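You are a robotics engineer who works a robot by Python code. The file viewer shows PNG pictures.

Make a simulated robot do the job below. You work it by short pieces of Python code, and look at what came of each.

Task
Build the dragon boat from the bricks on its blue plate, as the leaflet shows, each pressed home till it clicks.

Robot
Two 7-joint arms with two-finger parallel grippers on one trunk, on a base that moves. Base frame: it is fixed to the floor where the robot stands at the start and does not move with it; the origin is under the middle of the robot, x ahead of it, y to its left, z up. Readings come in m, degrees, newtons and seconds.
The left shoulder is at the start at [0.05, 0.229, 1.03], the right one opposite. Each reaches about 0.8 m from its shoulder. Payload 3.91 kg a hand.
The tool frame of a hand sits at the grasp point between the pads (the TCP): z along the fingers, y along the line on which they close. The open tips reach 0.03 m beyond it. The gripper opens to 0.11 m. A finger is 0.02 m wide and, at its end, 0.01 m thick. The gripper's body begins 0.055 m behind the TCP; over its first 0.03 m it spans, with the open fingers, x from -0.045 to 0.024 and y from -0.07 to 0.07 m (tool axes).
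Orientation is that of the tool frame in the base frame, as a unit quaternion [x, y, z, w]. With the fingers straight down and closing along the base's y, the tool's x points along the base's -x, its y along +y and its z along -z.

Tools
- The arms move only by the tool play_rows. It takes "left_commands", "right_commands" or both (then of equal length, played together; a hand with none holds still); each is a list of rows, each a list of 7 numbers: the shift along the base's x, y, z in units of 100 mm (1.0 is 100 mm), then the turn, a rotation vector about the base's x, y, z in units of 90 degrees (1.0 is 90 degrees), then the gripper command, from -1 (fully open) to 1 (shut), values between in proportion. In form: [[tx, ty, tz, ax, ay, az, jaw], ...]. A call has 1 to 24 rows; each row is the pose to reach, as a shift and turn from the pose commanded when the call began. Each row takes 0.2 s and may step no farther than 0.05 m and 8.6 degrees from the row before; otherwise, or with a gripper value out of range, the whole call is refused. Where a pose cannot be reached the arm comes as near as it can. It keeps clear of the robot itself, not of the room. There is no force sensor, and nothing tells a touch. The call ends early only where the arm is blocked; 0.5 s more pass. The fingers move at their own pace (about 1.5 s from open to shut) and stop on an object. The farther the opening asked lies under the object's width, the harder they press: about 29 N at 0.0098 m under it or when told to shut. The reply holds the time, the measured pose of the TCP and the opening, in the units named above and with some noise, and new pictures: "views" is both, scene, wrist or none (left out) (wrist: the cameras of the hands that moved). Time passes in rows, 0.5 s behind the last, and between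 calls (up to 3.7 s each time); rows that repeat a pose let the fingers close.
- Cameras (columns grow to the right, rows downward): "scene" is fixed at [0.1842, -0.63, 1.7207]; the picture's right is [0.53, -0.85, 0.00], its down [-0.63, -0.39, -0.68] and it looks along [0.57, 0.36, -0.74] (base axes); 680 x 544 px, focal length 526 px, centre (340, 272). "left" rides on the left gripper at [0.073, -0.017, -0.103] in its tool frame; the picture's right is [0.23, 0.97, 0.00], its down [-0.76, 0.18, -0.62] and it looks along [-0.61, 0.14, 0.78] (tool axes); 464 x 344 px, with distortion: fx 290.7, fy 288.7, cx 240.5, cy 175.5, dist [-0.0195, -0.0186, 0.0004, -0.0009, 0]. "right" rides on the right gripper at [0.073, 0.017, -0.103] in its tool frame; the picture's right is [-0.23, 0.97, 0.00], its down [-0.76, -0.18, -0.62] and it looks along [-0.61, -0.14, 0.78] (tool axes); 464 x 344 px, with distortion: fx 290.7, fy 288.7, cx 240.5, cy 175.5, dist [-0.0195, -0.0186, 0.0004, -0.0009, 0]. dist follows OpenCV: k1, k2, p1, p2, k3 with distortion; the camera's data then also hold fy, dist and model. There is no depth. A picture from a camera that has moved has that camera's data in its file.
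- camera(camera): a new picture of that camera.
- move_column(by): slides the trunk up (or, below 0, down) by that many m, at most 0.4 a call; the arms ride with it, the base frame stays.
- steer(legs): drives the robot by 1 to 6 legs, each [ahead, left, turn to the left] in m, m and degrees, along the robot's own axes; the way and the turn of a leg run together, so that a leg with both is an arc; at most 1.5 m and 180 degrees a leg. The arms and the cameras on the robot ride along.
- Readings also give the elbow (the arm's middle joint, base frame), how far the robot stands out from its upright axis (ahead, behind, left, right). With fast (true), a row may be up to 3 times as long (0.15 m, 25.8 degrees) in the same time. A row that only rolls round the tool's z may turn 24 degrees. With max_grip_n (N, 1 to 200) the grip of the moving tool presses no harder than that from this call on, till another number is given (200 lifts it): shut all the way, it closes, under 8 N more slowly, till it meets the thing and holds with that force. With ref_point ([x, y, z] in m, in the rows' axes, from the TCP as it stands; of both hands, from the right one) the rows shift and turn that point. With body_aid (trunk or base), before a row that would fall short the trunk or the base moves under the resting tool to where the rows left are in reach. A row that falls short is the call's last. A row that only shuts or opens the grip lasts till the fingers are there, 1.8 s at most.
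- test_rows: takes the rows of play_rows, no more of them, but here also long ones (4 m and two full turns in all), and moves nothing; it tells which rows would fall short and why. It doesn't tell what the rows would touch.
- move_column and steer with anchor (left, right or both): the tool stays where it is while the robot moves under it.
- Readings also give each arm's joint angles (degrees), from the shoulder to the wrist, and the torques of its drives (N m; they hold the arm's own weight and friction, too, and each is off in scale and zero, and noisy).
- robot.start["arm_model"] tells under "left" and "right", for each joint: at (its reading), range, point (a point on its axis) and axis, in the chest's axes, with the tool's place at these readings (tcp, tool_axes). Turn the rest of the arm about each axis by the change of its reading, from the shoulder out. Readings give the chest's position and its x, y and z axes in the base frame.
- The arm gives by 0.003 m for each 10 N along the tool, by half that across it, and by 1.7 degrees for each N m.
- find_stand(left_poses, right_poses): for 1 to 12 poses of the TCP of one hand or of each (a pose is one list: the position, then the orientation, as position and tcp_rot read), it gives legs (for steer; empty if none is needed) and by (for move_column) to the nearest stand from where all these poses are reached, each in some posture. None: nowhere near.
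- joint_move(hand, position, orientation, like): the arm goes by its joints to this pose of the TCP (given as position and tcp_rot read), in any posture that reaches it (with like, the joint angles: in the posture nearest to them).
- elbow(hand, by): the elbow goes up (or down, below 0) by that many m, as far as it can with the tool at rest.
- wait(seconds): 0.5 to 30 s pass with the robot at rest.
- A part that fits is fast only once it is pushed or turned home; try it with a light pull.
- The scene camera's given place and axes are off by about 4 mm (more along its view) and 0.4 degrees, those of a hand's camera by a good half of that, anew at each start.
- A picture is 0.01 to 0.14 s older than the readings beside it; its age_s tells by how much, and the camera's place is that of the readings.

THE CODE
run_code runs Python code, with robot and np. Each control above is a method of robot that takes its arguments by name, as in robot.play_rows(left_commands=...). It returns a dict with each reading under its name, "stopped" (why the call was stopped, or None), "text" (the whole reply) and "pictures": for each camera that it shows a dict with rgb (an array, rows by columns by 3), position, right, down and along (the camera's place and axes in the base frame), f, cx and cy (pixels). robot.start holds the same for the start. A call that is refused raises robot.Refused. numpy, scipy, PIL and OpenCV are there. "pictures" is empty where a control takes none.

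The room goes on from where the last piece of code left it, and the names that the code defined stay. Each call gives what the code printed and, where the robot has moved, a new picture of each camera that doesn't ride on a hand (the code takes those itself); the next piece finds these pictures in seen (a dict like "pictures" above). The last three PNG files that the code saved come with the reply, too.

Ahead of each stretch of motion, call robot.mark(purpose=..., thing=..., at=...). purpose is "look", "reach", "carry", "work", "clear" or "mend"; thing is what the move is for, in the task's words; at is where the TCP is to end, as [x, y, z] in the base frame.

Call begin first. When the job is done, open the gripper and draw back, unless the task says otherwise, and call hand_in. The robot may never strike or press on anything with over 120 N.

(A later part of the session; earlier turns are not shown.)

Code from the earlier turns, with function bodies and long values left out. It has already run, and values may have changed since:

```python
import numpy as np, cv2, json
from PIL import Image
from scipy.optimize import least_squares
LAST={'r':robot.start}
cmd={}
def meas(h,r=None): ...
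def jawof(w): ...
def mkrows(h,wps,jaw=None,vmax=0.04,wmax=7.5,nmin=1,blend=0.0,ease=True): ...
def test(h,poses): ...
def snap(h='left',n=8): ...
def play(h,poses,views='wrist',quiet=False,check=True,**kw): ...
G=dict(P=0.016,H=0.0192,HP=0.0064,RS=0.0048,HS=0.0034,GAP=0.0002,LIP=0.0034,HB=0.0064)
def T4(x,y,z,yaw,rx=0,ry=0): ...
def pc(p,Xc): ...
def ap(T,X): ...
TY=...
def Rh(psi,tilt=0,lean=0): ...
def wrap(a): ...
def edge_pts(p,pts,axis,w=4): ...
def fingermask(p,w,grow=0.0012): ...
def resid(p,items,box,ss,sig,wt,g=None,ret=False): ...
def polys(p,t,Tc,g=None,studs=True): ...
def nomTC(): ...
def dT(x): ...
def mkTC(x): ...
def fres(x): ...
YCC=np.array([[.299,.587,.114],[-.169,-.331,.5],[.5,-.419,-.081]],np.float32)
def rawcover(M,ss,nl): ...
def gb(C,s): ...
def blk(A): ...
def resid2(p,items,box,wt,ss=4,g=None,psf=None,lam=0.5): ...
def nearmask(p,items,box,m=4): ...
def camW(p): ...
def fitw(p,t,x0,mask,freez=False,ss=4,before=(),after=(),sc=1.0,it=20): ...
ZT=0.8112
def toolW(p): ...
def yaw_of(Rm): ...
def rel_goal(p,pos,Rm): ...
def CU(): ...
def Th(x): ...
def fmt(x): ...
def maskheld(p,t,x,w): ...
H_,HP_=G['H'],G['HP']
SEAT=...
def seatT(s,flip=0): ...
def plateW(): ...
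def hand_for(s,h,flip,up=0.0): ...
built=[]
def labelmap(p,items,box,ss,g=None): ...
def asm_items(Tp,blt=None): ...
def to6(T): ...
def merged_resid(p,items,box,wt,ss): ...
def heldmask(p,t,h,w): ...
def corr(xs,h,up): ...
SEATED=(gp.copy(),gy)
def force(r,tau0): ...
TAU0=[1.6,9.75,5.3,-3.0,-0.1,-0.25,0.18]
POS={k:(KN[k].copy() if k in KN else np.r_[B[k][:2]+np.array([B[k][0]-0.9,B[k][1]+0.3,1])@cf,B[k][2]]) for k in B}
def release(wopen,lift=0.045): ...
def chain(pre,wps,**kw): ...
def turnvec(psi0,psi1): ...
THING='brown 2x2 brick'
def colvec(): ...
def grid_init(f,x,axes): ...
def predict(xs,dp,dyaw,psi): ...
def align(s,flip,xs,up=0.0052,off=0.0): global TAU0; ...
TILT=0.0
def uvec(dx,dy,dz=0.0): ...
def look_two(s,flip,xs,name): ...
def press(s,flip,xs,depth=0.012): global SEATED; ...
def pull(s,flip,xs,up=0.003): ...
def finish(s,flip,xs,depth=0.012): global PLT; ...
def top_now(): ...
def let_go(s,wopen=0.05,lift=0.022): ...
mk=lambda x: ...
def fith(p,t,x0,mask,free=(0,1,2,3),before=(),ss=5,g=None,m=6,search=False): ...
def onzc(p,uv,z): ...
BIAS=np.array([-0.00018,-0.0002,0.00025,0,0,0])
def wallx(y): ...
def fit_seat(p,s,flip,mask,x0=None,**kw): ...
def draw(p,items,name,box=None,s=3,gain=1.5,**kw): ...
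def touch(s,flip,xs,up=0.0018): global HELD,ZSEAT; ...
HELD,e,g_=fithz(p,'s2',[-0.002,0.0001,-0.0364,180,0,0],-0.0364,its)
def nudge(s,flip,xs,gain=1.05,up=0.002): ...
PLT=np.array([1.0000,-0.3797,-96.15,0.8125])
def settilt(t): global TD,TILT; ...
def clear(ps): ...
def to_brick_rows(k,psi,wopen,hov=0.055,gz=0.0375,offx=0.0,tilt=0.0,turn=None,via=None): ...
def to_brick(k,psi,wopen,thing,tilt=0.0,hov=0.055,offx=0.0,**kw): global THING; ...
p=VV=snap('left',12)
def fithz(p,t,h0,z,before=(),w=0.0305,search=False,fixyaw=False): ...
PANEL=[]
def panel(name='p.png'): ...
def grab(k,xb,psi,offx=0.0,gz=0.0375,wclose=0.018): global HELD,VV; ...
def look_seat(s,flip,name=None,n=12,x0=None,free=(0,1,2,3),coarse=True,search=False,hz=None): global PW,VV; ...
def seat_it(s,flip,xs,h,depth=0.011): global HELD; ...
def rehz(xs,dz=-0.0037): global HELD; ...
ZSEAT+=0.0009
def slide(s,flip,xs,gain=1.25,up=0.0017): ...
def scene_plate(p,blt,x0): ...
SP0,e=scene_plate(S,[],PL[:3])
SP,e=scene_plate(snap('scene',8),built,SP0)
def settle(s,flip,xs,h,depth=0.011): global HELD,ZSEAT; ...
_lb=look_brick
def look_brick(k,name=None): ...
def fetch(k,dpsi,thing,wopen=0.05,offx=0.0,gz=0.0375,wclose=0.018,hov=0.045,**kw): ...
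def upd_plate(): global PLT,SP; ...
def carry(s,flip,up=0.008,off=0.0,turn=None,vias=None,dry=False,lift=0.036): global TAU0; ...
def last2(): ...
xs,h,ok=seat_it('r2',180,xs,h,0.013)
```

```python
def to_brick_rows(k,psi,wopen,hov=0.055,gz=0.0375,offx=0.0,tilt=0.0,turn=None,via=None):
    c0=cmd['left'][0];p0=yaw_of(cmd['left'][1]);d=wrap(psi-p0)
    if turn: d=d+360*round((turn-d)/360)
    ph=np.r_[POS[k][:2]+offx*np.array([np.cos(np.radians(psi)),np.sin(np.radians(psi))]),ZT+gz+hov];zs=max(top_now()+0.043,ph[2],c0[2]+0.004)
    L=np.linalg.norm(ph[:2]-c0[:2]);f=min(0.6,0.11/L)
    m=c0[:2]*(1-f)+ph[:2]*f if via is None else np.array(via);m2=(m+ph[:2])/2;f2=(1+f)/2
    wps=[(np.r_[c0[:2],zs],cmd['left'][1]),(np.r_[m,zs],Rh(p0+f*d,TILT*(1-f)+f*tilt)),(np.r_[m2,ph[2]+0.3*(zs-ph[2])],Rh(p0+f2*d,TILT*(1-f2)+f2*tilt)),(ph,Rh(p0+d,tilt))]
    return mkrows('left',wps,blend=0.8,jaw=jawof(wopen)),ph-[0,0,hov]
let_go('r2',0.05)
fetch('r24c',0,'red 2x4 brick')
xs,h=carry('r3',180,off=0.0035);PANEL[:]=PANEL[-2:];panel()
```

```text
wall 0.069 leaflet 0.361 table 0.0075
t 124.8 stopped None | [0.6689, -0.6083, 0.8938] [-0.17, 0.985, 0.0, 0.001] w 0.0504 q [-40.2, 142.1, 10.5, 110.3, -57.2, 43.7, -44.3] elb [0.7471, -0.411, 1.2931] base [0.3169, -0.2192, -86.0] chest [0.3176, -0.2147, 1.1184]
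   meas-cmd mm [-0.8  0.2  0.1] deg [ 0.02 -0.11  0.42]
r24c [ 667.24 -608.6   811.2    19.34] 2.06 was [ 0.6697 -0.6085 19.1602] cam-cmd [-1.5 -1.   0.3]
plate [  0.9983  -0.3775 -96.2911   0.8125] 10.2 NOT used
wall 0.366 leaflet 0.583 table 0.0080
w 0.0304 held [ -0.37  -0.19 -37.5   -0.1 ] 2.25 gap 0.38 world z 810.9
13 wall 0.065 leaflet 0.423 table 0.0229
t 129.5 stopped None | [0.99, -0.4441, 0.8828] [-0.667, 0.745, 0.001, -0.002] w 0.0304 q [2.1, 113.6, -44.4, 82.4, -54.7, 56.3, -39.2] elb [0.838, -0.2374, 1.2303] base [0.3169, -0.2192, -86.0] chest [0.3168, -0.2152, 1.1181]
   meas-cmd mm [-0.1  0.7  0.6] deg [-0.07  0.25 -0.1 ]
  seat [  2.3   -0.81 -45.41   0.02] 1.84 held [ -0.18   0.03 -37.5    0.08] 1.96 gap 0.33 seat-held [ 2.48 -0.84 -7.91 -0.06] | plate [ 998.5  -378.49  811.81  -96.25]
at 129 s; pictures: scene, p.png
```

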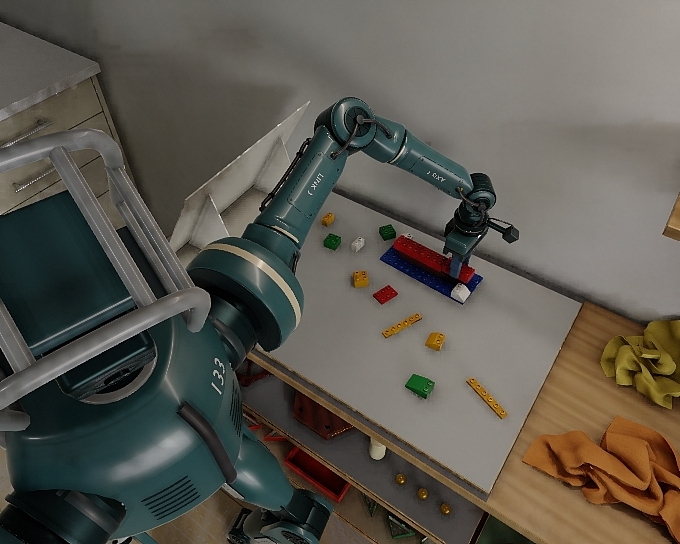

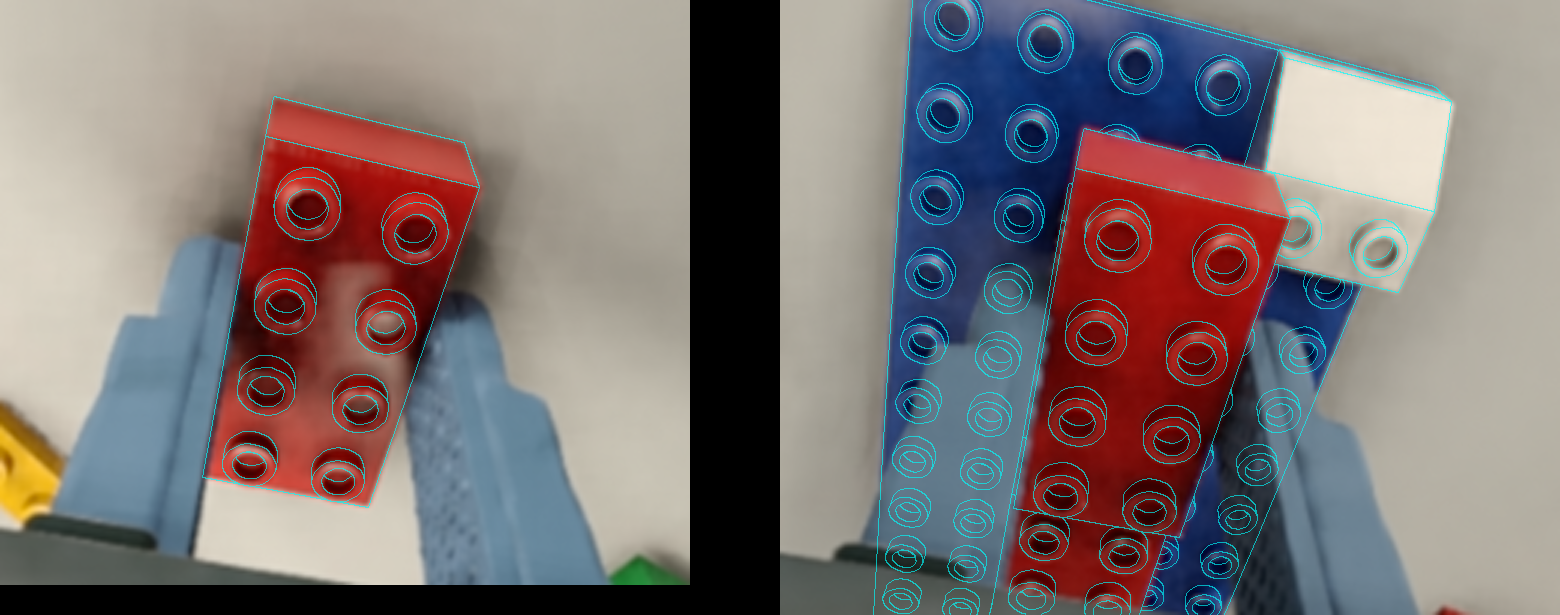

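```python
xs,h,ok=seat_it('r3',180,xs,h,0.012);last2()
```

```text
touch: F [-2.8 -0.7  3.3]
  seat [ -0.12  -0.24 -40.91   0.  ] 1.83 held [ -0.26  -0.04 -37.5    0.14] 2.03 gap 0.37 seat-held [ 0.14 -0.2  -3.41 -0.13] | plate [ 999.92 -378.41  812.33  -96.36]
pressed: F [ 0.2 -4.  19.6] meas-cmd [-0.9  0.5 13.8]
  seat [ -0.11  -0.1  -37.31  -0.01] 1.85 held [ -0.21  -0.02 -37.5    0.02] 2.04 gap 0.26 seat-held [ 0.11 -0.08  0.19 -0.04] | plate [ 998.54 -379.08  811.71  -96.21]
pulled: F [-0.9 -0.4 -1.5] meas-cmd [-1.3 -0.1 -0.7]
  seat [ -0.09  -0.12 -37.42  -0.04] 1.84 held [ -0.21  -0.03 -37.5    0.02] 1.98 gap 0.28 seat-held [ 0.13 -0.09  0.08 -0.06] | plate [ 997.84 -376.99  812.96  -96.31]
HOLDS plate rose mm 1.3
at 132 s; pictures: scene, p.png
```

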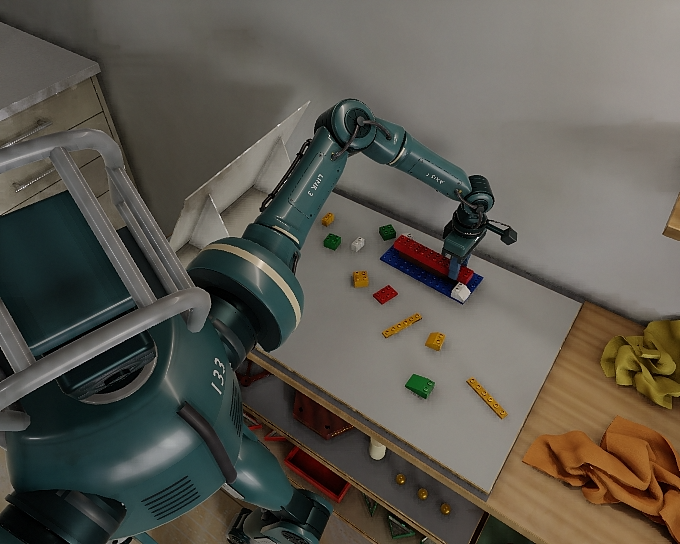

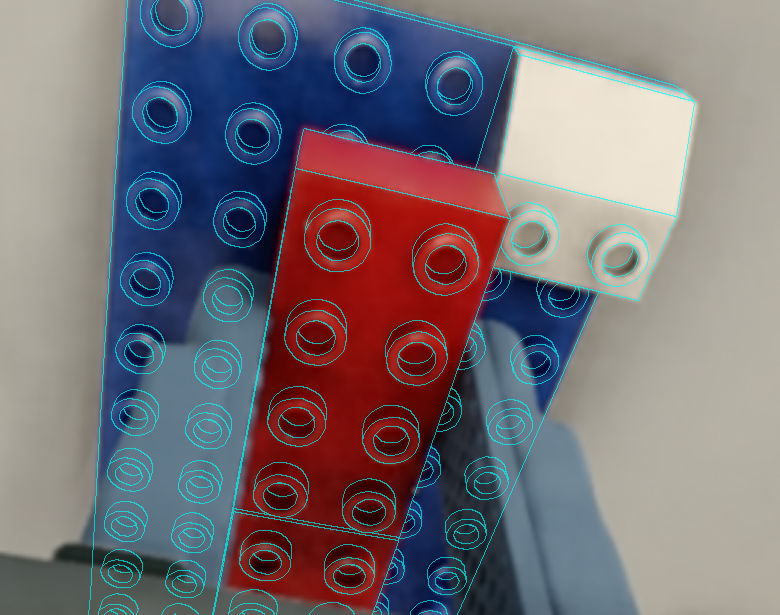

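```python
def seat_it(s,flip,xs,h,depth=0.011):
    global HELD
    y0=180*round(h[3]/180);k=1.0 if SEAT[s][0]=='16' else 0.5
    HELD=np.r_[(h[:3]+HELD[:3])/2 if k<1 else h[:3],y0+k*((h[3]+HELD[3])/2-y0) if k<1 else h[3],0,0]
    xs,h=touch(s,flip,xs)
    return settle(s,flip,xs,h,depth)
let_go('r3',0.05)
fetch('y16a',0,'yellow 1x6 plate',wopen=0.11,gz=0.0315,wclose=0.082,hov=0.05)
panel();print(force(LAST['r'],TAU0),LAST['r']['left_position'],cmd['left'][0])
```

```text
wall 0.063 leaflet 0.364 table 0.0015
t 135.3 stopped None | [0.8189, -0.3934, 0.8919] [-0.531, 0.847, -0.001, -0.001] w 0.1098 q [7.5, 134.0, -54.2, 126.9, -64.4, 35.3, -31.9] elb [0.778, -0.2163, 1.3191] base [0.3169, -0.2192, -86.0] chest [0.3171, -0.2147, 1.1186]
   meas-cmd mm [ 1.7  2.6 -0.8] deg [-0.16  0.04  0.2 ]
y16a [ 818.12 -397.39  811.2    63.98] 1.57 was [ 0.8172 -0.396  63.9714] cam-cmd [ 2.4  0.4 -2. ]
plate [  0.9986  -0.3787 -96.2916   0.8125] 12.4 NOT used
wall 0.230 leaflet 0.368 table 0.0020
w 0.0953 held [  1.81   0.03 -31.5    0.35] 1.8 gap 0.43 world z 809.9
[ 1.3 -1.3 10.9] [0.8162, -0.3967, 0.8419] [ 0.8157 -0.3978  0.8432]
at 137 s; pictures: scene, p.png
```

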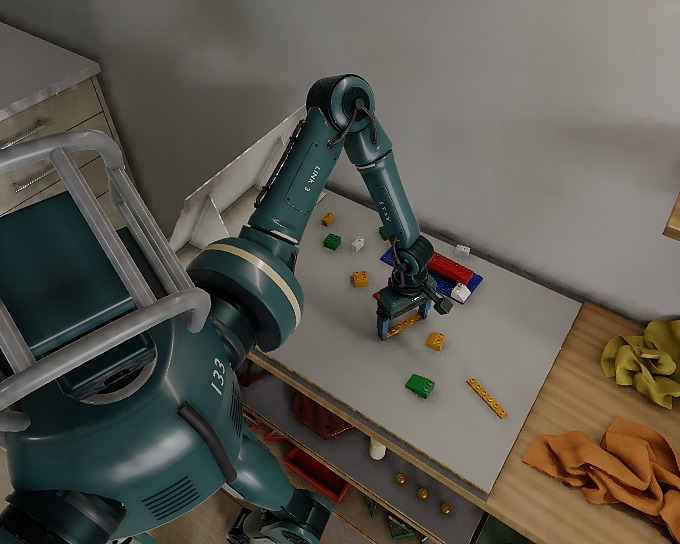

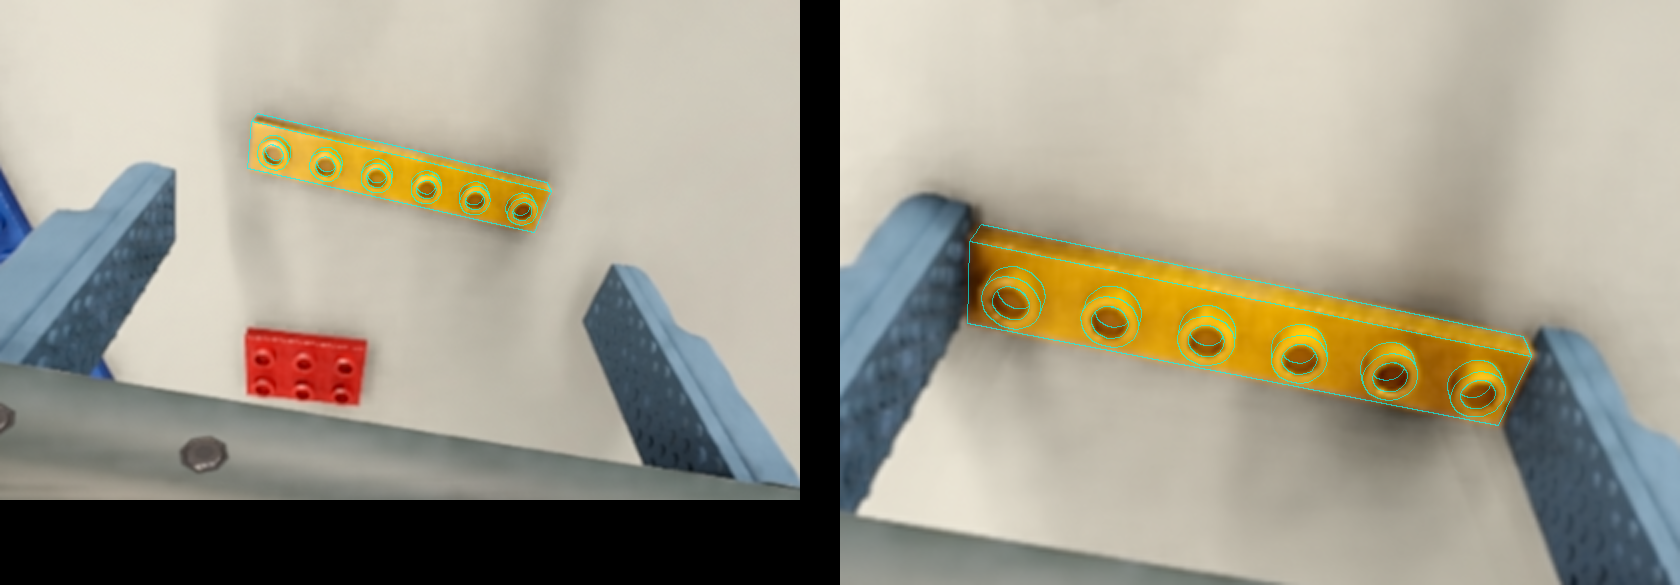

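```python
xs,h=carry('o1',180);print(LAST['r']['left_grip_width'])
print('free z/tilt',[ (fmt(a),round(b,2)) for a,b in [fith(VV,'16',h,maskheld(VV,'16',None,0.0953),(0,1,2,3,4),before=asm_items(CU()@Th(xs)@np.linalg.inv(seatT('o1',180))))]])
panel()
```

```text
9 wall 0.059 leaflet 0.316 table 0.0162
t 139.0 stopped None | [1.0009, -0.3401, 0.8945] [-0.664, 0.747, 0.001, 0.0] w 0.0952 q [19.6, 122.5, -70.6, 88.8, -48.2, 51.3, -53.1] elb [0.8159, -0.1852, 1.2619] base [0.3169, -0.2192, -86.0] chest [0.317, -0.2146, 1.1186]
   meas-cmd mm [-1.2 -1.1 -0.9] deg [ 0.09  0.08 -0.07]
  seat [  1.49  -0.41 -37.62   0.3 ] 2.07 held [  1.81   0.11 -31.5    0.3 ] 1.91 gap 0.19 seat-held [-0.32 -0.52 -6.12 -0.01] | plate [ 998.38 -379.05  812.6   -96.41]
0.0952
free z/tilt [(array([  0.71,  -0.24, -29.62,  -0.22,  -1.04,   0.  ]), np.float64(1.85))]
at 139 s; pictures: scene, p.png
```

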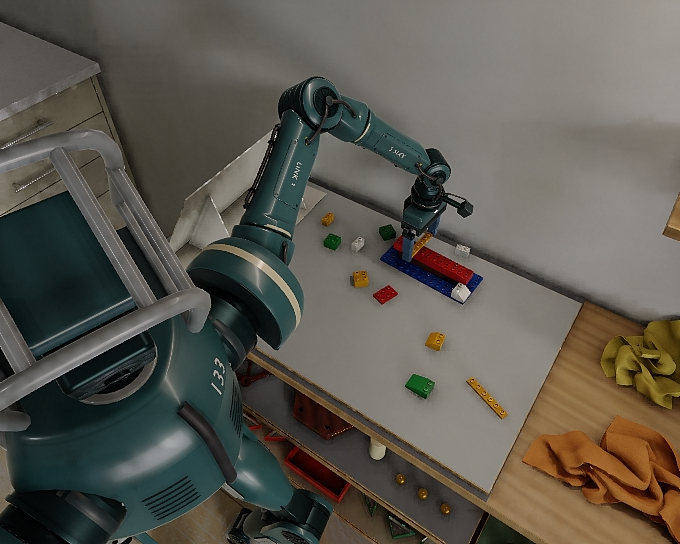

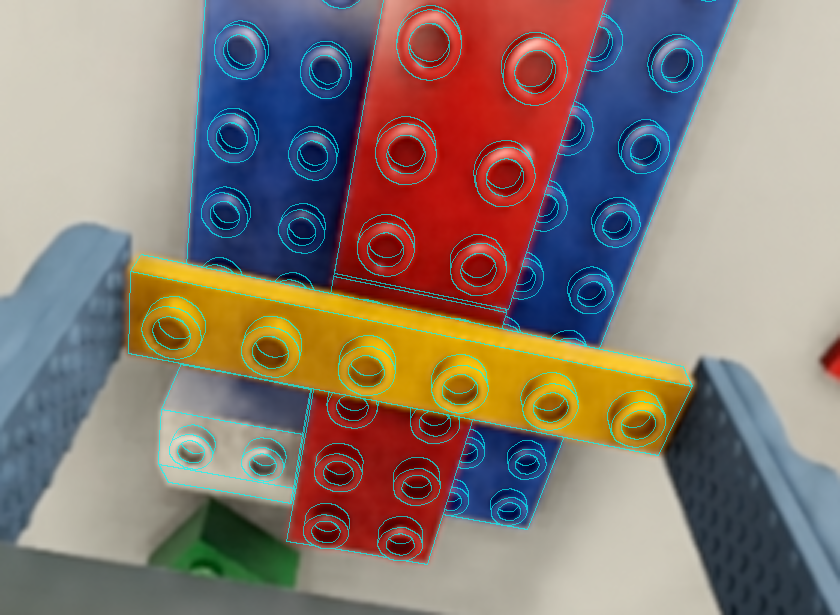

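```python
its=asm_items(CU()@Th(xs)@np.linalg.inv(seatT('o1',180)))
h,e,g_=fithz(VV,'16',h,-0.0301,its,0.0952);HELD=h.copy();print(fmt(h),e,g_)
xs,h,ok=seat_it('o1',180,xs,h,0.009);last2()
```

```text
[  1.03  -0.08 -30.1    0.35   0.     0.  ] 1.7208395464851192 0.0002876833728000502
touch: F [ 0.7 -0.9  2.5]
  seat [  0.02  -0.25 -34.26   0.24] 2.03 held [  1.03  -0.08 -30.1    0.36] 1.72 gap 0.28 seat-held [-1.01 -0.17 -4.16 -0.12] | plate [ 998.8  -378.52  812.09  -96.52]
   rests higher: held [  1.13  -0.06 -30.26]
slide [-1.16  0.01] F [ 1.8 -0.2  0.9]
  seat [  0.05  -0.23 -34.33   0.26] 2.05 held [  1.12  -0.03 -30.26   0.34] 1.75 gap 0.27 seat-held [-1.07 -0.2  -4.07 -0.08] | plate [ 998.81 -378.48  812.04  -96.5 ]
slide [-1.11  0.  ] F [-0.1  2.2 -0.2]
  seat [  1.25  -0.19 -33.63   0.37] 2.08 held [  1.11  -0.06 -30.26   0.35] 1.79 gap 0.28 seat-held [ 0.13 -0.13 -3.36  0.03] | plate [ 999.24 -378.93  811.59  -96.39]
pressed: F [ 0.4 -0.9 13.6] meas-cmd [-0.6 -0.7  8.8]
  seat [  1.25  -0.09 -30.2    0.37] 1.96 held [  1.13  -0.07 -30.26   0.35] 2.04 gap 0.23 seat-held [ 0.12 -0.03  0.07  0.02] | plate [ 998.9  -378.91  811.99  -96.28]
pulled: F [ 0.8  1.3 -2.4] meas-cmd [-1.5 -0.5 -0.3]
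  seat [  1.85  -0.21 -30.26   0.54] 2.59 held [  1.12  -0.06 -30.26   0.36] 2.0 gap 0.28 seat-held [ 0.73 -0.15  0.    0.18] | plate [ 998.24 -377.79  815.38  -96.2 ]
HOLDS plate rose mm 3.4
at 143 s; pictures: scene, p.png
```

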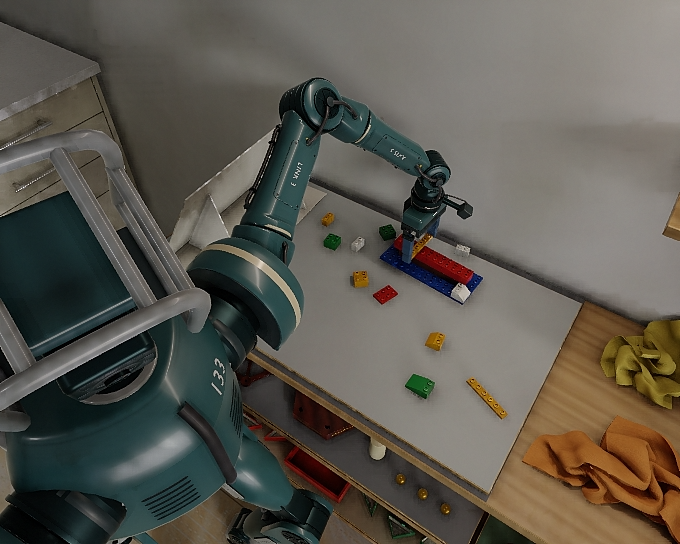

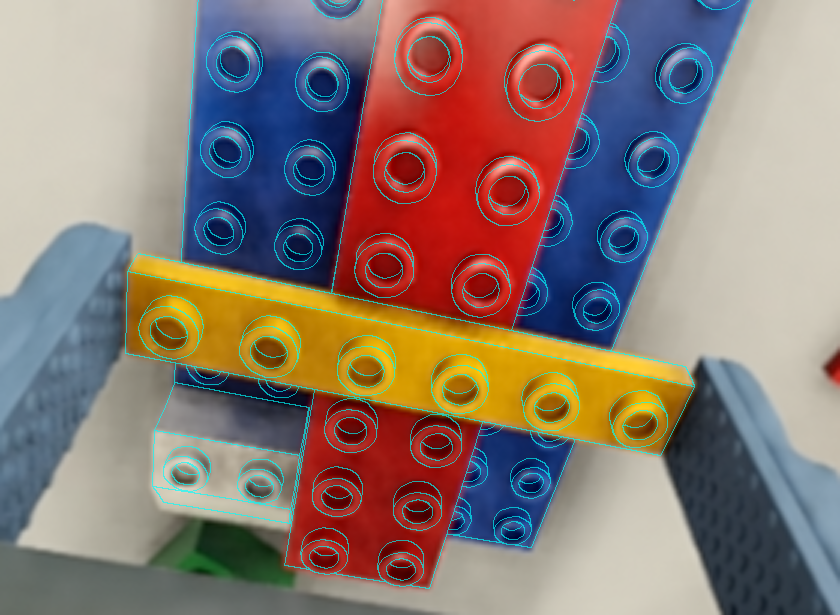

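```python
p=snap('left',20)
x6,e=fit_seat(p,'o1',180,heldmask(p,'16',HELD,0.095),xs,free=(0,1,2,3,4,5),coarse=False);print(fmt(x6),e)
its=asm_items(CU()@Th(x6)@np.linalg.inv(seatT('o1',180)))
for pit in (0,x6[5]):
    h6,e=fith(p,'16',np.r_[HELD[:5],pit],maskheld(p,'16',None,0.095),(0,1,3,5),before=its);print(fmt(h6),e)
```

```text
[  1.24  -0.01 -30.5    0.32  -0.52  -1.34] 2.067909645819162
[  1.05  -0.05 -30.26   0.33   0.     0.44] 2.1645536984676594
[  0.99  -0.1  -30.26   0.36   0.     0.53] 2.194371518893693
at 143 s; pictures: none, as the robot has not moved
```

```python
PA=p;gp,gy=SEATED;j=cmd['left'][2];R_=cmd['left'][1]
r=play('left',[(gp+[0,0,dz],R_,j) for dz in (0.0055,0.008)],quiet=True);print(force(r,TAU0))
p=snap('left',20);m=heldmask(p,'16',HELD,0.095)
res=[fit_seat(p,'o1',180,m,np.r_[x6[:5],pit],free=(0,1,2,3,4,5),coarse=False) for pit in (-1.4,-2.4,-3.4)]
for a,b in res: print(fmt(a),round(b,3))
x7=min(res,key=lambda a:a[1])[0];its=asm_items(CU()@Th(x7)@np.linalg.inv(seatT('o1',180)))
h6,e=fith(p,'16',HELD,maskheld(p,'16',None,0.095),(0,1,3,5),before=its);print(fmt(h6),e)
d=np.clip(128+3*(p['f32']-PA['f32']),0,255);Image.fromarray(cv2.resize(d[20:215,100:380].astype(np.uint8),None,fx=4,fy=4,interpolation=cv2.INTER_CUBIC)).save('p.png')
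```

```text
[ 1.8  1.7 -3.2]
[  1.23   0.02 -30.55   0.23  -0.61  -3.17] 2.244
[  1.26   0.02 -30.57   0.22  -0.6   -3.18] 2.249
[  1.23   0.02 -30.51   0.27  -0.57  -3.22] 2.29
[  1.11  -0.06 -30.26   0.35   0.     0.  ] 2.032622782106592
at 143 s; pictures: scene, p.png
```

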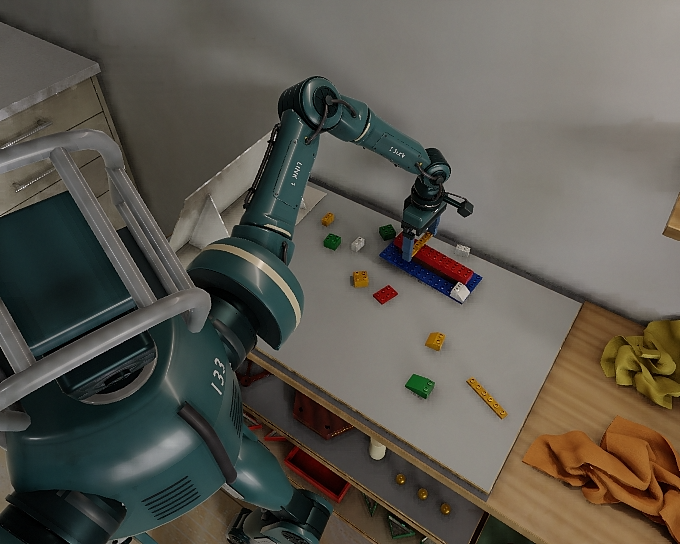

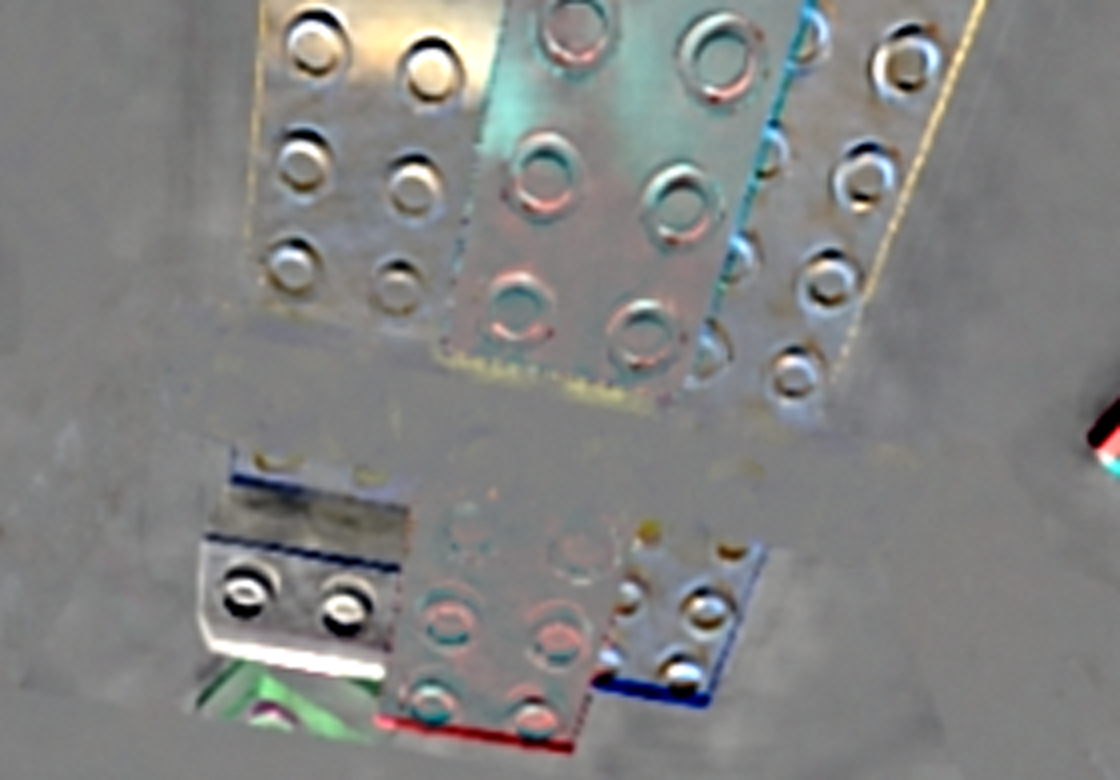

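```python
PB=p;Tp=CU()@Th(x6)@np.linalg.inv(seatT('o1',180))
pts=[]
for c in (1,2,3,5,6,7):
    for r_ in (2,3): pts.append([(c-6.5)*.016,(r_-2.5)*.016,G['HB']+2*H_+0.003])
for c in (1,2,3,6,7,8):
    for r_ in (0,): pts.append([(c-6.5)*.016,(r_-2.5)*.016,G['HB']+0.003])
for c in (6,7,8):
    for r_ in (4,5): pts.append([(c-6.5)*.016,(r_-2.5)*.016,G['HB']+0.003])
pts+=[[(1-6.5)*.016,(r_-2.5)*.016,G['HB']+H_+0.003] for r_ in (4,5)]
pts=np.array(pts);uv=pc(PA,ap(Tp,pts))
hp=lambda q:(lambda y:y-cv2.GaussianBlur(y,(0,0),3))(q['f32']@YCC[0]+0.7*(q['f32']@YCC[2]))
A_,B_=hp(PA),hp(PB);fl=[];keep=[]
for i,(u,v) in enumerate(uv):
    if m[int(v),int(u)] or v<10: continue
    yy,xx=np.mgrid[-8:9,-8:9].astype(np.float32);w=((xx**2+yy**2)<64)*(1-m[(yy+v).round().astype(int),(xx+u).round().astype(int)])
    from scipy.ndimage import map_coordinates as mc
    a=mc(A_,[yy+v,xx+u],order=3)
    s_=least_squares(lambda d:((d[2]*mc(B_,[yy+v+d[1],xx+u+d[0]],order=3)+d[3]-a)*w).ravel(),[0,0,1,0],diff_step=None,x_scale=[1,1,1,10],method='lm')
    fl.append(s_.x[:2]);keep.append(i)
fl=np.array(fl);X=ap(np.linalg.inv(CU())@Tp,pts[keep])-x6[:3]
def mot(v): return pc(PA,ap(CU(),ap(T4(v[0]*1e-3,v[1]*1e-3,v[2]*1e-3,v[3],v[4],v[5]),X)+x6[:3]))-uv[keep]
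s_=least_squares(lambda v:(mot(v)-fl).ravel(),np.zeros(6),loss='soft_l1',f_scale=0.1);print(np.round(s_.x,3),np.round((mot(s_.x)-fl).std(),3),len(keep))
print('pivot along hand x (mm from seat centre):',s_.x[2]/np.radians(s_.x[5]),' height',-s_.x[0]/np.radians(s_.x[5]))
```

```text
[ 0.044  0.018 -0.261 -0.102  0.038 -1.796] 0.49 19
pivot along hand x (mm from seat centre): 8.323942428352787  height 1.4083450585825537
at 143 s; pictures: none, as the robot has not moved
```

```python
robot.mark(purpose='work',thing=THING,at=gp.tolist())
r=play('left',[(gp+[0,0,dz],R_,j) for dz in (0.004,0.0,-0.004,-0.008,-0.012,-0.016)],quiet=True);print(force(r,TAU0),meas('left')[0]-cmd['left'][0])
PC=p=snap('left',20);x8,e=fit_seat(p,'o1',180,m,np.r_[x6[:5],0.0],free=(0,1,2,3,4,5),coarse=False);print('pressed',fmt(x8),e)
its=asm_items(CU()@Th(x8)@np.linalg.inv(seatT('o1',180)));print(fmt(fithz(p,'16',HELD,HELD[2],its,0.095)[0]))
r=play('left',[(gp+[0,0,dz],R_,j) for dz in (-0.006,0.0025)],quiet=True);print(force(r,TAU0))
PD=p=snap('left',20)
for pit in (0,-1.0):
    x9,e=fit_seat(p,'o1',180,m,np.r_[x8[:5],pit],free=(0,1,2,3,4,5),coarse=False);print('pulled',fmt(x9),e)
d=np.clip(128+3*(PD['f32']-PC['f32']),0,255);Image.fromarray(cv2.resize(d[20:215,100:464].astype(np.uint8),None,fx=3,fy=3,interpolation=cv2.INTER_CUBIC)).save('p.png')
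```

```text
[-3.8 -4.1 23.8] [-0.0004  0.0004  0.0142]
pressed [  1.26   0.07 -29.58   0.06  -0.38  -0.2 ] 1.9511721454482056
[  1.56   0.1  -30.26   0.27   0.     0.  ]
[ 0.8 -0.1 -3.3]
pulled [  1.24   0.   -29.61   0.12  -0.51  -1.4 ] 2.051576629756516
pulled [  1.12  -0.   -29.28   0.15  -0.44  -1.46] 2.0618921495987546
at 145 s; pictures: scene, p.png
```

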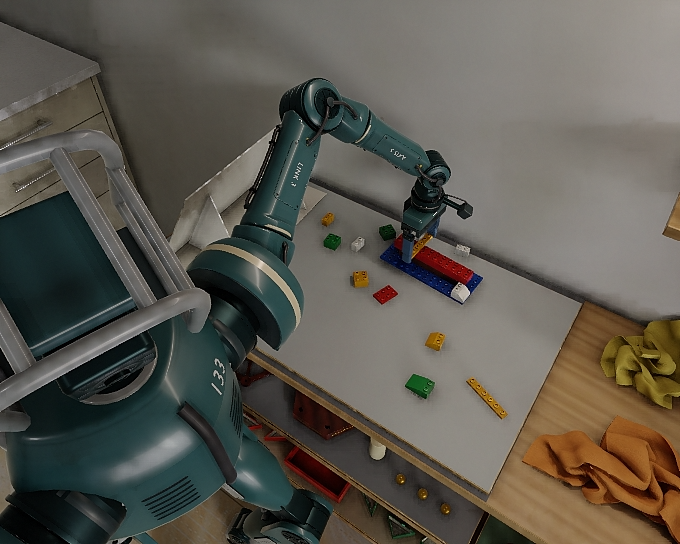

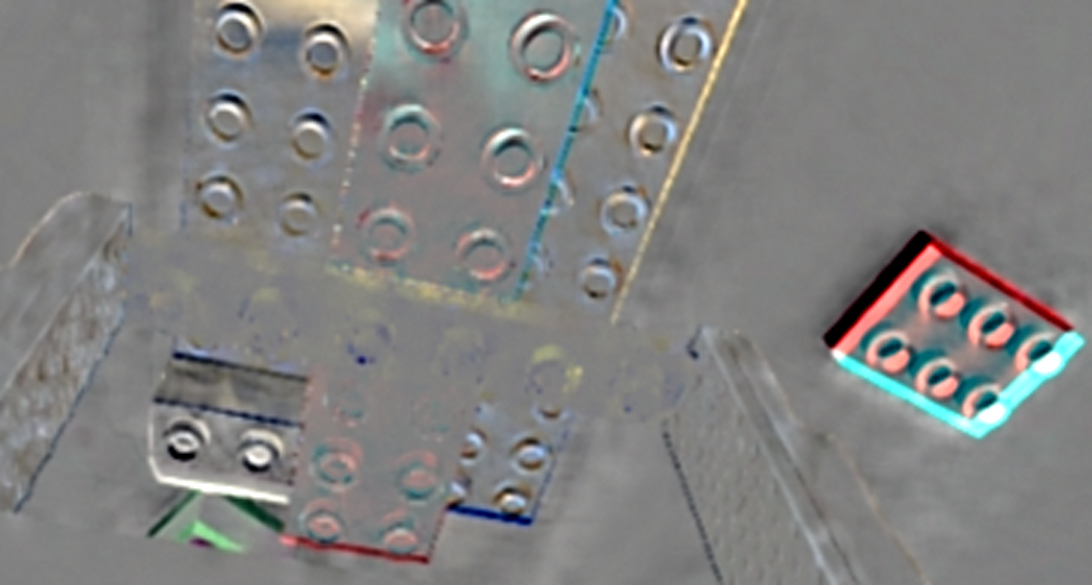

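```python
gp=gp-[0,0,0.0007];SEATED=(gp,gy)
r=play('left',[(gp+[0,0,dz],R_,j) for dz in (-0.001,-0.0045,-0.008)],quiet=True);print(force(r,TAU0))
PE=p=snap('left',20);x8b,e=fit_seat(p,'o1',180,m,x8,free=(0,1,2,3,4,5),coarse=False);print('pressed',fmt(x8b),e)
print('picture change on the deck vs the 24 N press:',np.abs(PE['f32']-PC['f32'])[20:100,220:290].mean(),'vs pulled:',np.abs(PE['f32']-PD['f32'])[20:100,220:290].mean())
def let_go(s,wopen=0.05,lift=0.022,pre=-0.0015):
    gp,gy=SEATED;R_=cmd['left'][1];j=cmd['left'][2]
    robot.mark(purpose='clear',thing=THING,at=(gp+[0,0,lift]).tolist())
    ps=[(gp+[0,0,pre],R_,j),(gp+[0,0,pre],R_,jawof(wopen)),(gp+[0,0,lift*0.4],R_,jawof(wopen)),(gp+[0,0,lift],R_,jawof(wopen))]
    play('left',ps,views=None,quiet=True);built.append(s)
def finish(s,flip,xs,depth=0.009):
    global PLT
    z0=xs[2];xs,h=press(s,flip,xs,depth);d=xs-h;drop=xs[2]-z0
    ok=d[2]>-0.0007 and np.hypot(d[0],d[1])<0.0012
    print('HOME' if ok else 'NOT HOME','went down mm %.2f'%(drop*1e3))
    PLT=np.array([PW[0],PW[1],PW[3],PLT[3]])
    return xs,h,ok
def slide(s,flip,xs,up=0.0015):
    d=(xs-BIAS-HELD)[:2];n=np.linalg.norm(d);d=d*(n+0.0006)/n;gp=cmd['left'][0]+uvec(d[0],d[1]);gp[2]=ZSEAT;j=cmd['left'][2]
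    r=play('left',[(gp+[0,0,dz],cmd['left'][1],j) for dz in (0.0028,up)],quiet=True)
    print('slide',np.round(d*1e3,2),'F',force(r,TAU0))
    return look_seat(s,flip,x0=np.r_[(HELD+BIAS)[:4],xs[4:]]+[0,0,-0.0035,0,0,0])
```

```text
[ 0.5 -0.7  7.4]
pressed [  1.13   0.04 -29.45   0.07  -0.61  -0.11] 1.9317140739761527
picture change on the deck vs the 24 N press: 1.2328929 vs pulled: 5.1292086
at 146 s; pictures: scene
```

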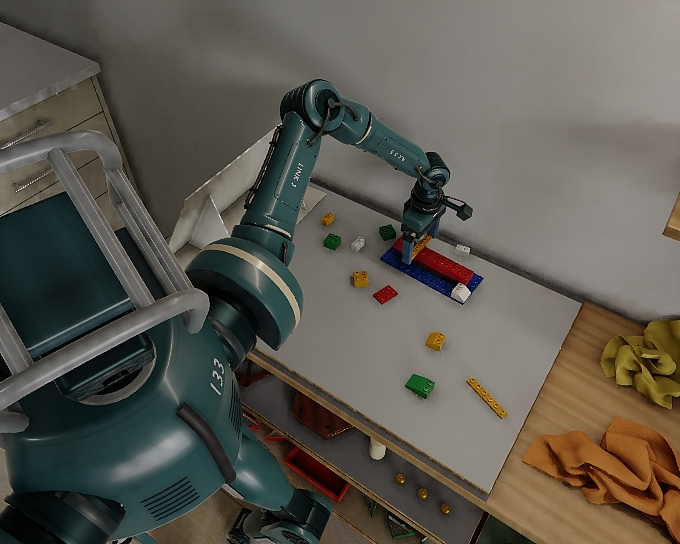

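```python
PLT=np.array([0.9985,-0.3785,-96.35,0.8125])
let_go('o1',0.11)
fetch('y16b',0,'yellow 1x6 plate',wopen=0.11,gz=0.0315,wclose=0.082,hov=0.05)
xs,h=carry('o2',180)
its=asm_items(CU()@Th(xs)@np.linalg.inv(seatT('o2',180)))
for z in (-0.0295,-0.0302,-0.031,-0.0318):
    a,e,g_=fithz(VV,'16',h,z,its,0.0952);print(fmt(a),round(e,3),round(g_*1e3,2))
PANEL[:]=PANEL[-2:];panel()
```

```text
wall 0.055 leaflet 0.329 table 0.0015
t 150.4 stopped None | [0.7492, -0.6119, 0.8929] [0.977, -0.214, 0.001, -0.002] w 0.1102 q [-38.7, 135.1, 4.3, 101.5, -54.5, 47.4, 76.4] elb [0.7779, -0.3858, 1.2792] base [0.3169, -0.2192, -86.0] chest [0.3154, -0.2147, 1.1188]
   meas-cmd mm [-1.3  0.5  0.2] deg [ 0.2  -0.16  0.19]
y16b [ 751.26 -610.61  811.2   155.28] 1.95 was [  0.7505  -0.6124 155.1012] cam-cmd [ 0.4  1.5 -0.2]
plate [  0.9985  -0.3786 -96.3356   0.8125] 7.7 used
wall 0.244 leaflet 0.584 table 0.0020
w 0.0948 held [  0.44  -0.06 -31.5    0.01] 2.11 gap 0.21 world z 810.9
13 wall 0.061 leaflet 0.364 table 0.0167
t 155.0 stopped None | [0.9979, -0.3875, 0.8957] [-0.667, 0.745, -0.002, -0.002] w 0.0948 q [22.2, 117.0, -62.9, 86.5, -57.2, 57.4, -43.5] elb [0.8324, -0.1899, 1.24] base [0.3169, -0.2192, -86.0] chest [0.3154, -0.2147, 1.1188]
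   meas-cmd mm [ 0.4 -0.6  0.3] deg [-0.32  0.02  0.03]
  seat [  0.3    1.22 -39.62  -0.14] 2.13 held [  0.44  -0.06 -31.5    0.01] 1.87 gap 0.30 seat-held [-0.14  1.29 -8.12 -0.15] | plate [ 998.63 -379.19  812.54  -96.52]
[ -0.65  -0.35 -29.5    0.01   0.     0.  ] 2.318 0.36
[ -0.28  -0.31 -30.2   -0.04   0.     0.  ] 2.101 0.32
[  0.16  -0.12 -31.     0.01   0.     0.  ] 1.923 0.3
[  0.6   -0.03 -31.8    0.01   0.     0.  ] 1.858 0.3
at 155 s; pictures: scene, p.png
```

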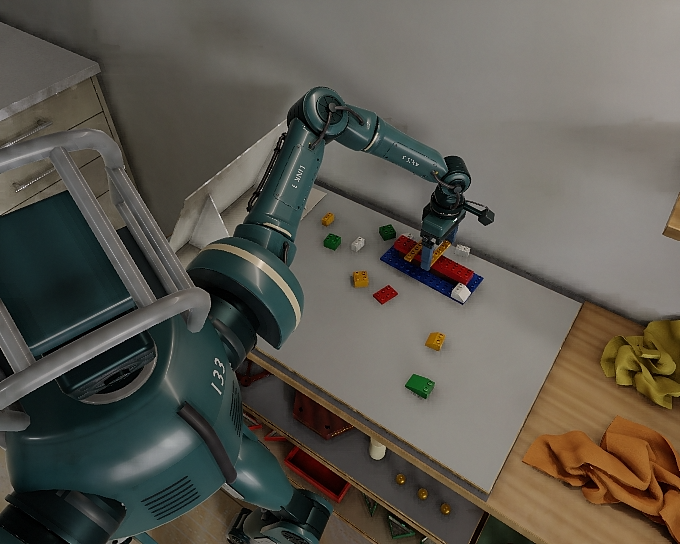

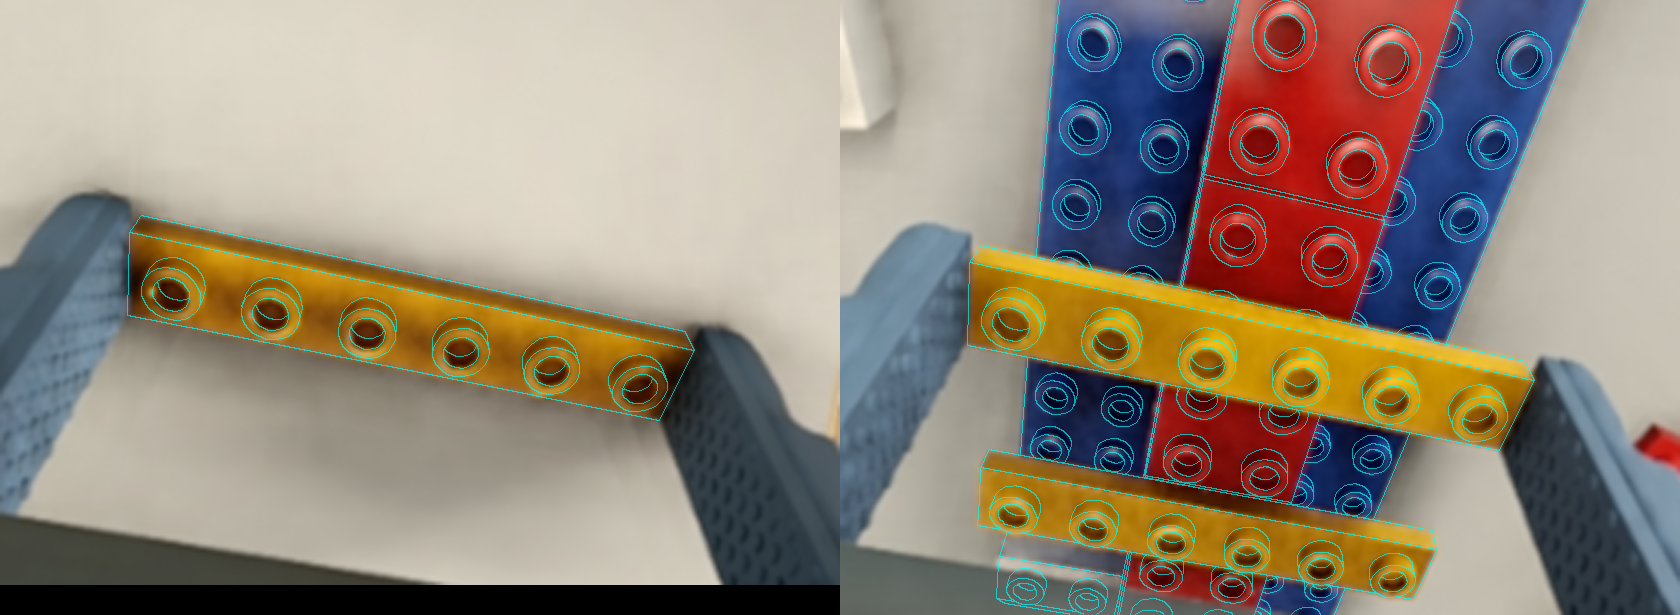

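```python
xs,h,ok=seat_it('o2',180,xs,h,0.009);last2()
```

```text
touch: F [ 2.3 -3.5  2.7]
  seat [  0.64  -0.26 -34.64  -0.25] 2.18 held [  0.45  -0.06 -31.5   -0.03] 1.85 gap 0.27 seat-held [ 0.19 -0.2  -3.14 -0.21] | plate [ 998.7  -378.54  811.52  -96.52]
pressed: F [ 0.6 -6.2 17. ] meas-cmd [ 0.7 -0.3  9.7]
  seat [  0.58  -0.14 -31.57  -0.31] 2.14 held [  0.44  -0.07 -31.5   -0.01] 1.96 gap 0.27 seat-held [ 0.14 -0.07 -0.07 -0.3 ] | plate [ 998.91 -379.38  812.22  -96.5 ]
HOME went down mm 3.07
at 157 s; pictures: scene, p.png
```

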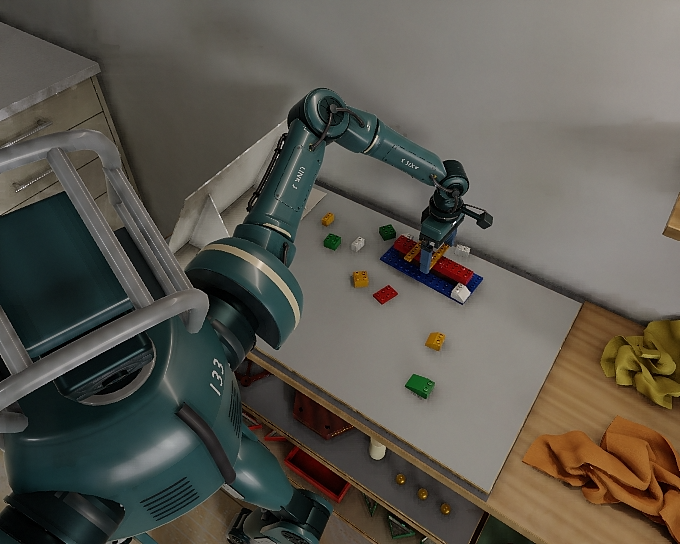

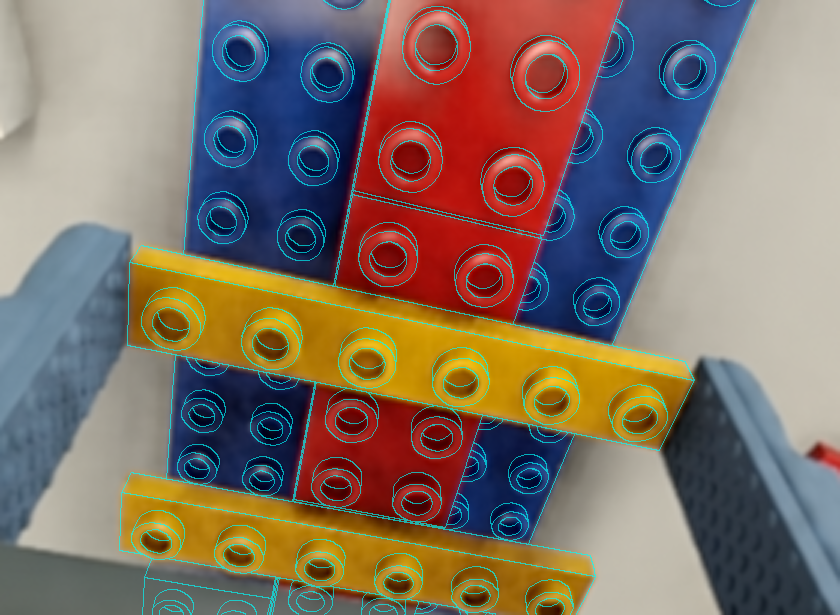

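```python
POS['g22b']=np.array([1.0475,-0.2370,52.3])
print(clear([(np.r_[POS['g22b'][:2]-0.002*np.array([0.61,0.79]),0.85],Rh(52.3),jawof(0.046))]))
let_go('o2',0.11)
xb=to_brick('g22b',52.3,0.046,'green 2x2 brick',hov=0.055,via=(1.01,-0.30));panel()
```

```text
wall 0.007 leaflet 0.220 table 0.0088
wall 0.006 leaflet 0.203 table 0.0075
t 159.9 stopped None | [1.0483, -0.2372, 0.9036] [-0.441, 0.898, -0.001, 0.0] w 0.0457 q [42.6, 124.1, -89.8, 77.7, -51.8, 59.6, -99.0] elb [0.8094, -0.1209, 1.2366] base [0.3169, -0.2192, -86.0] chest [0.3171, -0.2164, 1.1171]
   meas-cmd mm [ 0.8 -0.2 -0.1] deg [-0.1  -0.05  0.01]
g22b [1046.59 -238.15  811.2    52.55] 1.17 was [ 1.0475 -0.237  52.3   ] cam-cmd [ 1.4 -0.8 -0.9]
at 160 s; pictures: scene, p.png
```

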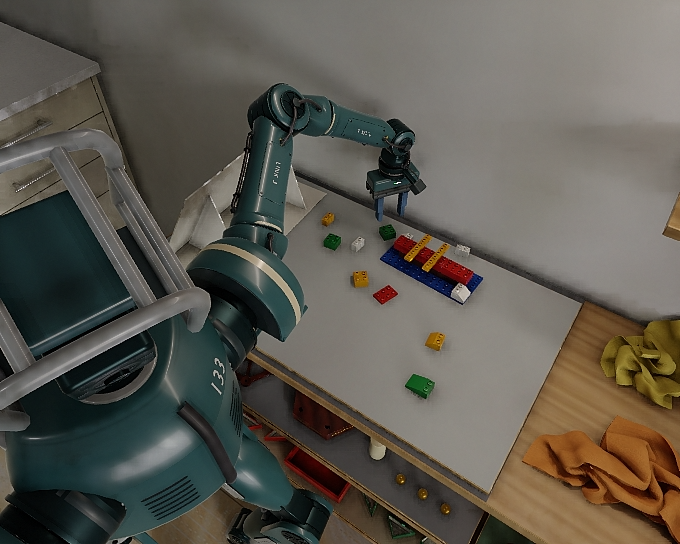

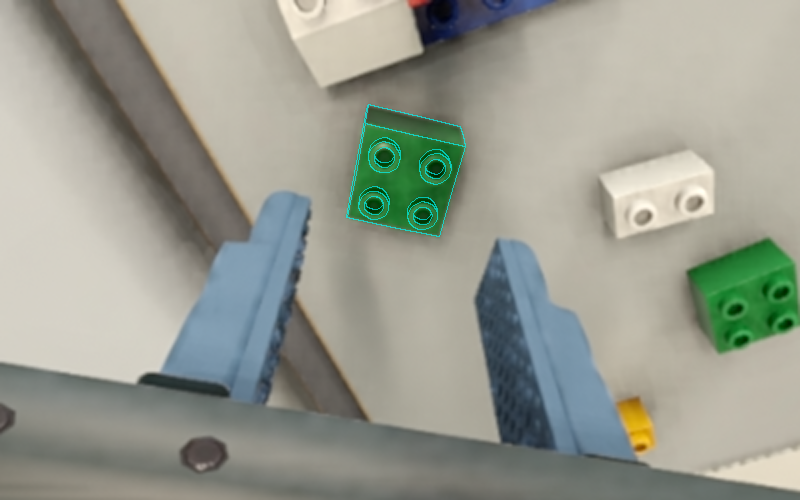

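```python
grab('g22b',xb,xb[2])
xs,h=carry('gT',180,lift=0.058);panel()
```

```text
wall 0.007 leaflet 0.209 table 0.0080
w 0.0305 held [  0.7    0.05 -37.5   -0.06] 1.3 gap 0.36 world z 811.0
8 wall 0.008 leaflet 0.207 table 0.0227
t 163.3 stopped None | [1.0067, -0.3003, 0.9015] [-0.667, 0.745, -0.002, -0.001] w 0.0305 q [30.1, 125.1, -79.4, 89.4, -50.8, 53.0, -56.3] elb [0.8089, -0.1539, 1.261] base [0.3169, -0.2192, -86.0] chest [0.3171, -0.2163, 1.1171]
   meas-cmd mm [-1.2  0.3  0.1] deg [-0.25 -0.07  0.11]
  seat [  0.91   0.19 -44.12  -0.32] 2.35 held [  0.56   0.19 -37.5   -0.04] 1.66 gap 0.39 seat-held [ 0.35 -0.   -6.62 -0.29] | plate [ 998.49 -379.34  812.52  -96.61]
at 163 s; pictures: scene, p.png
```

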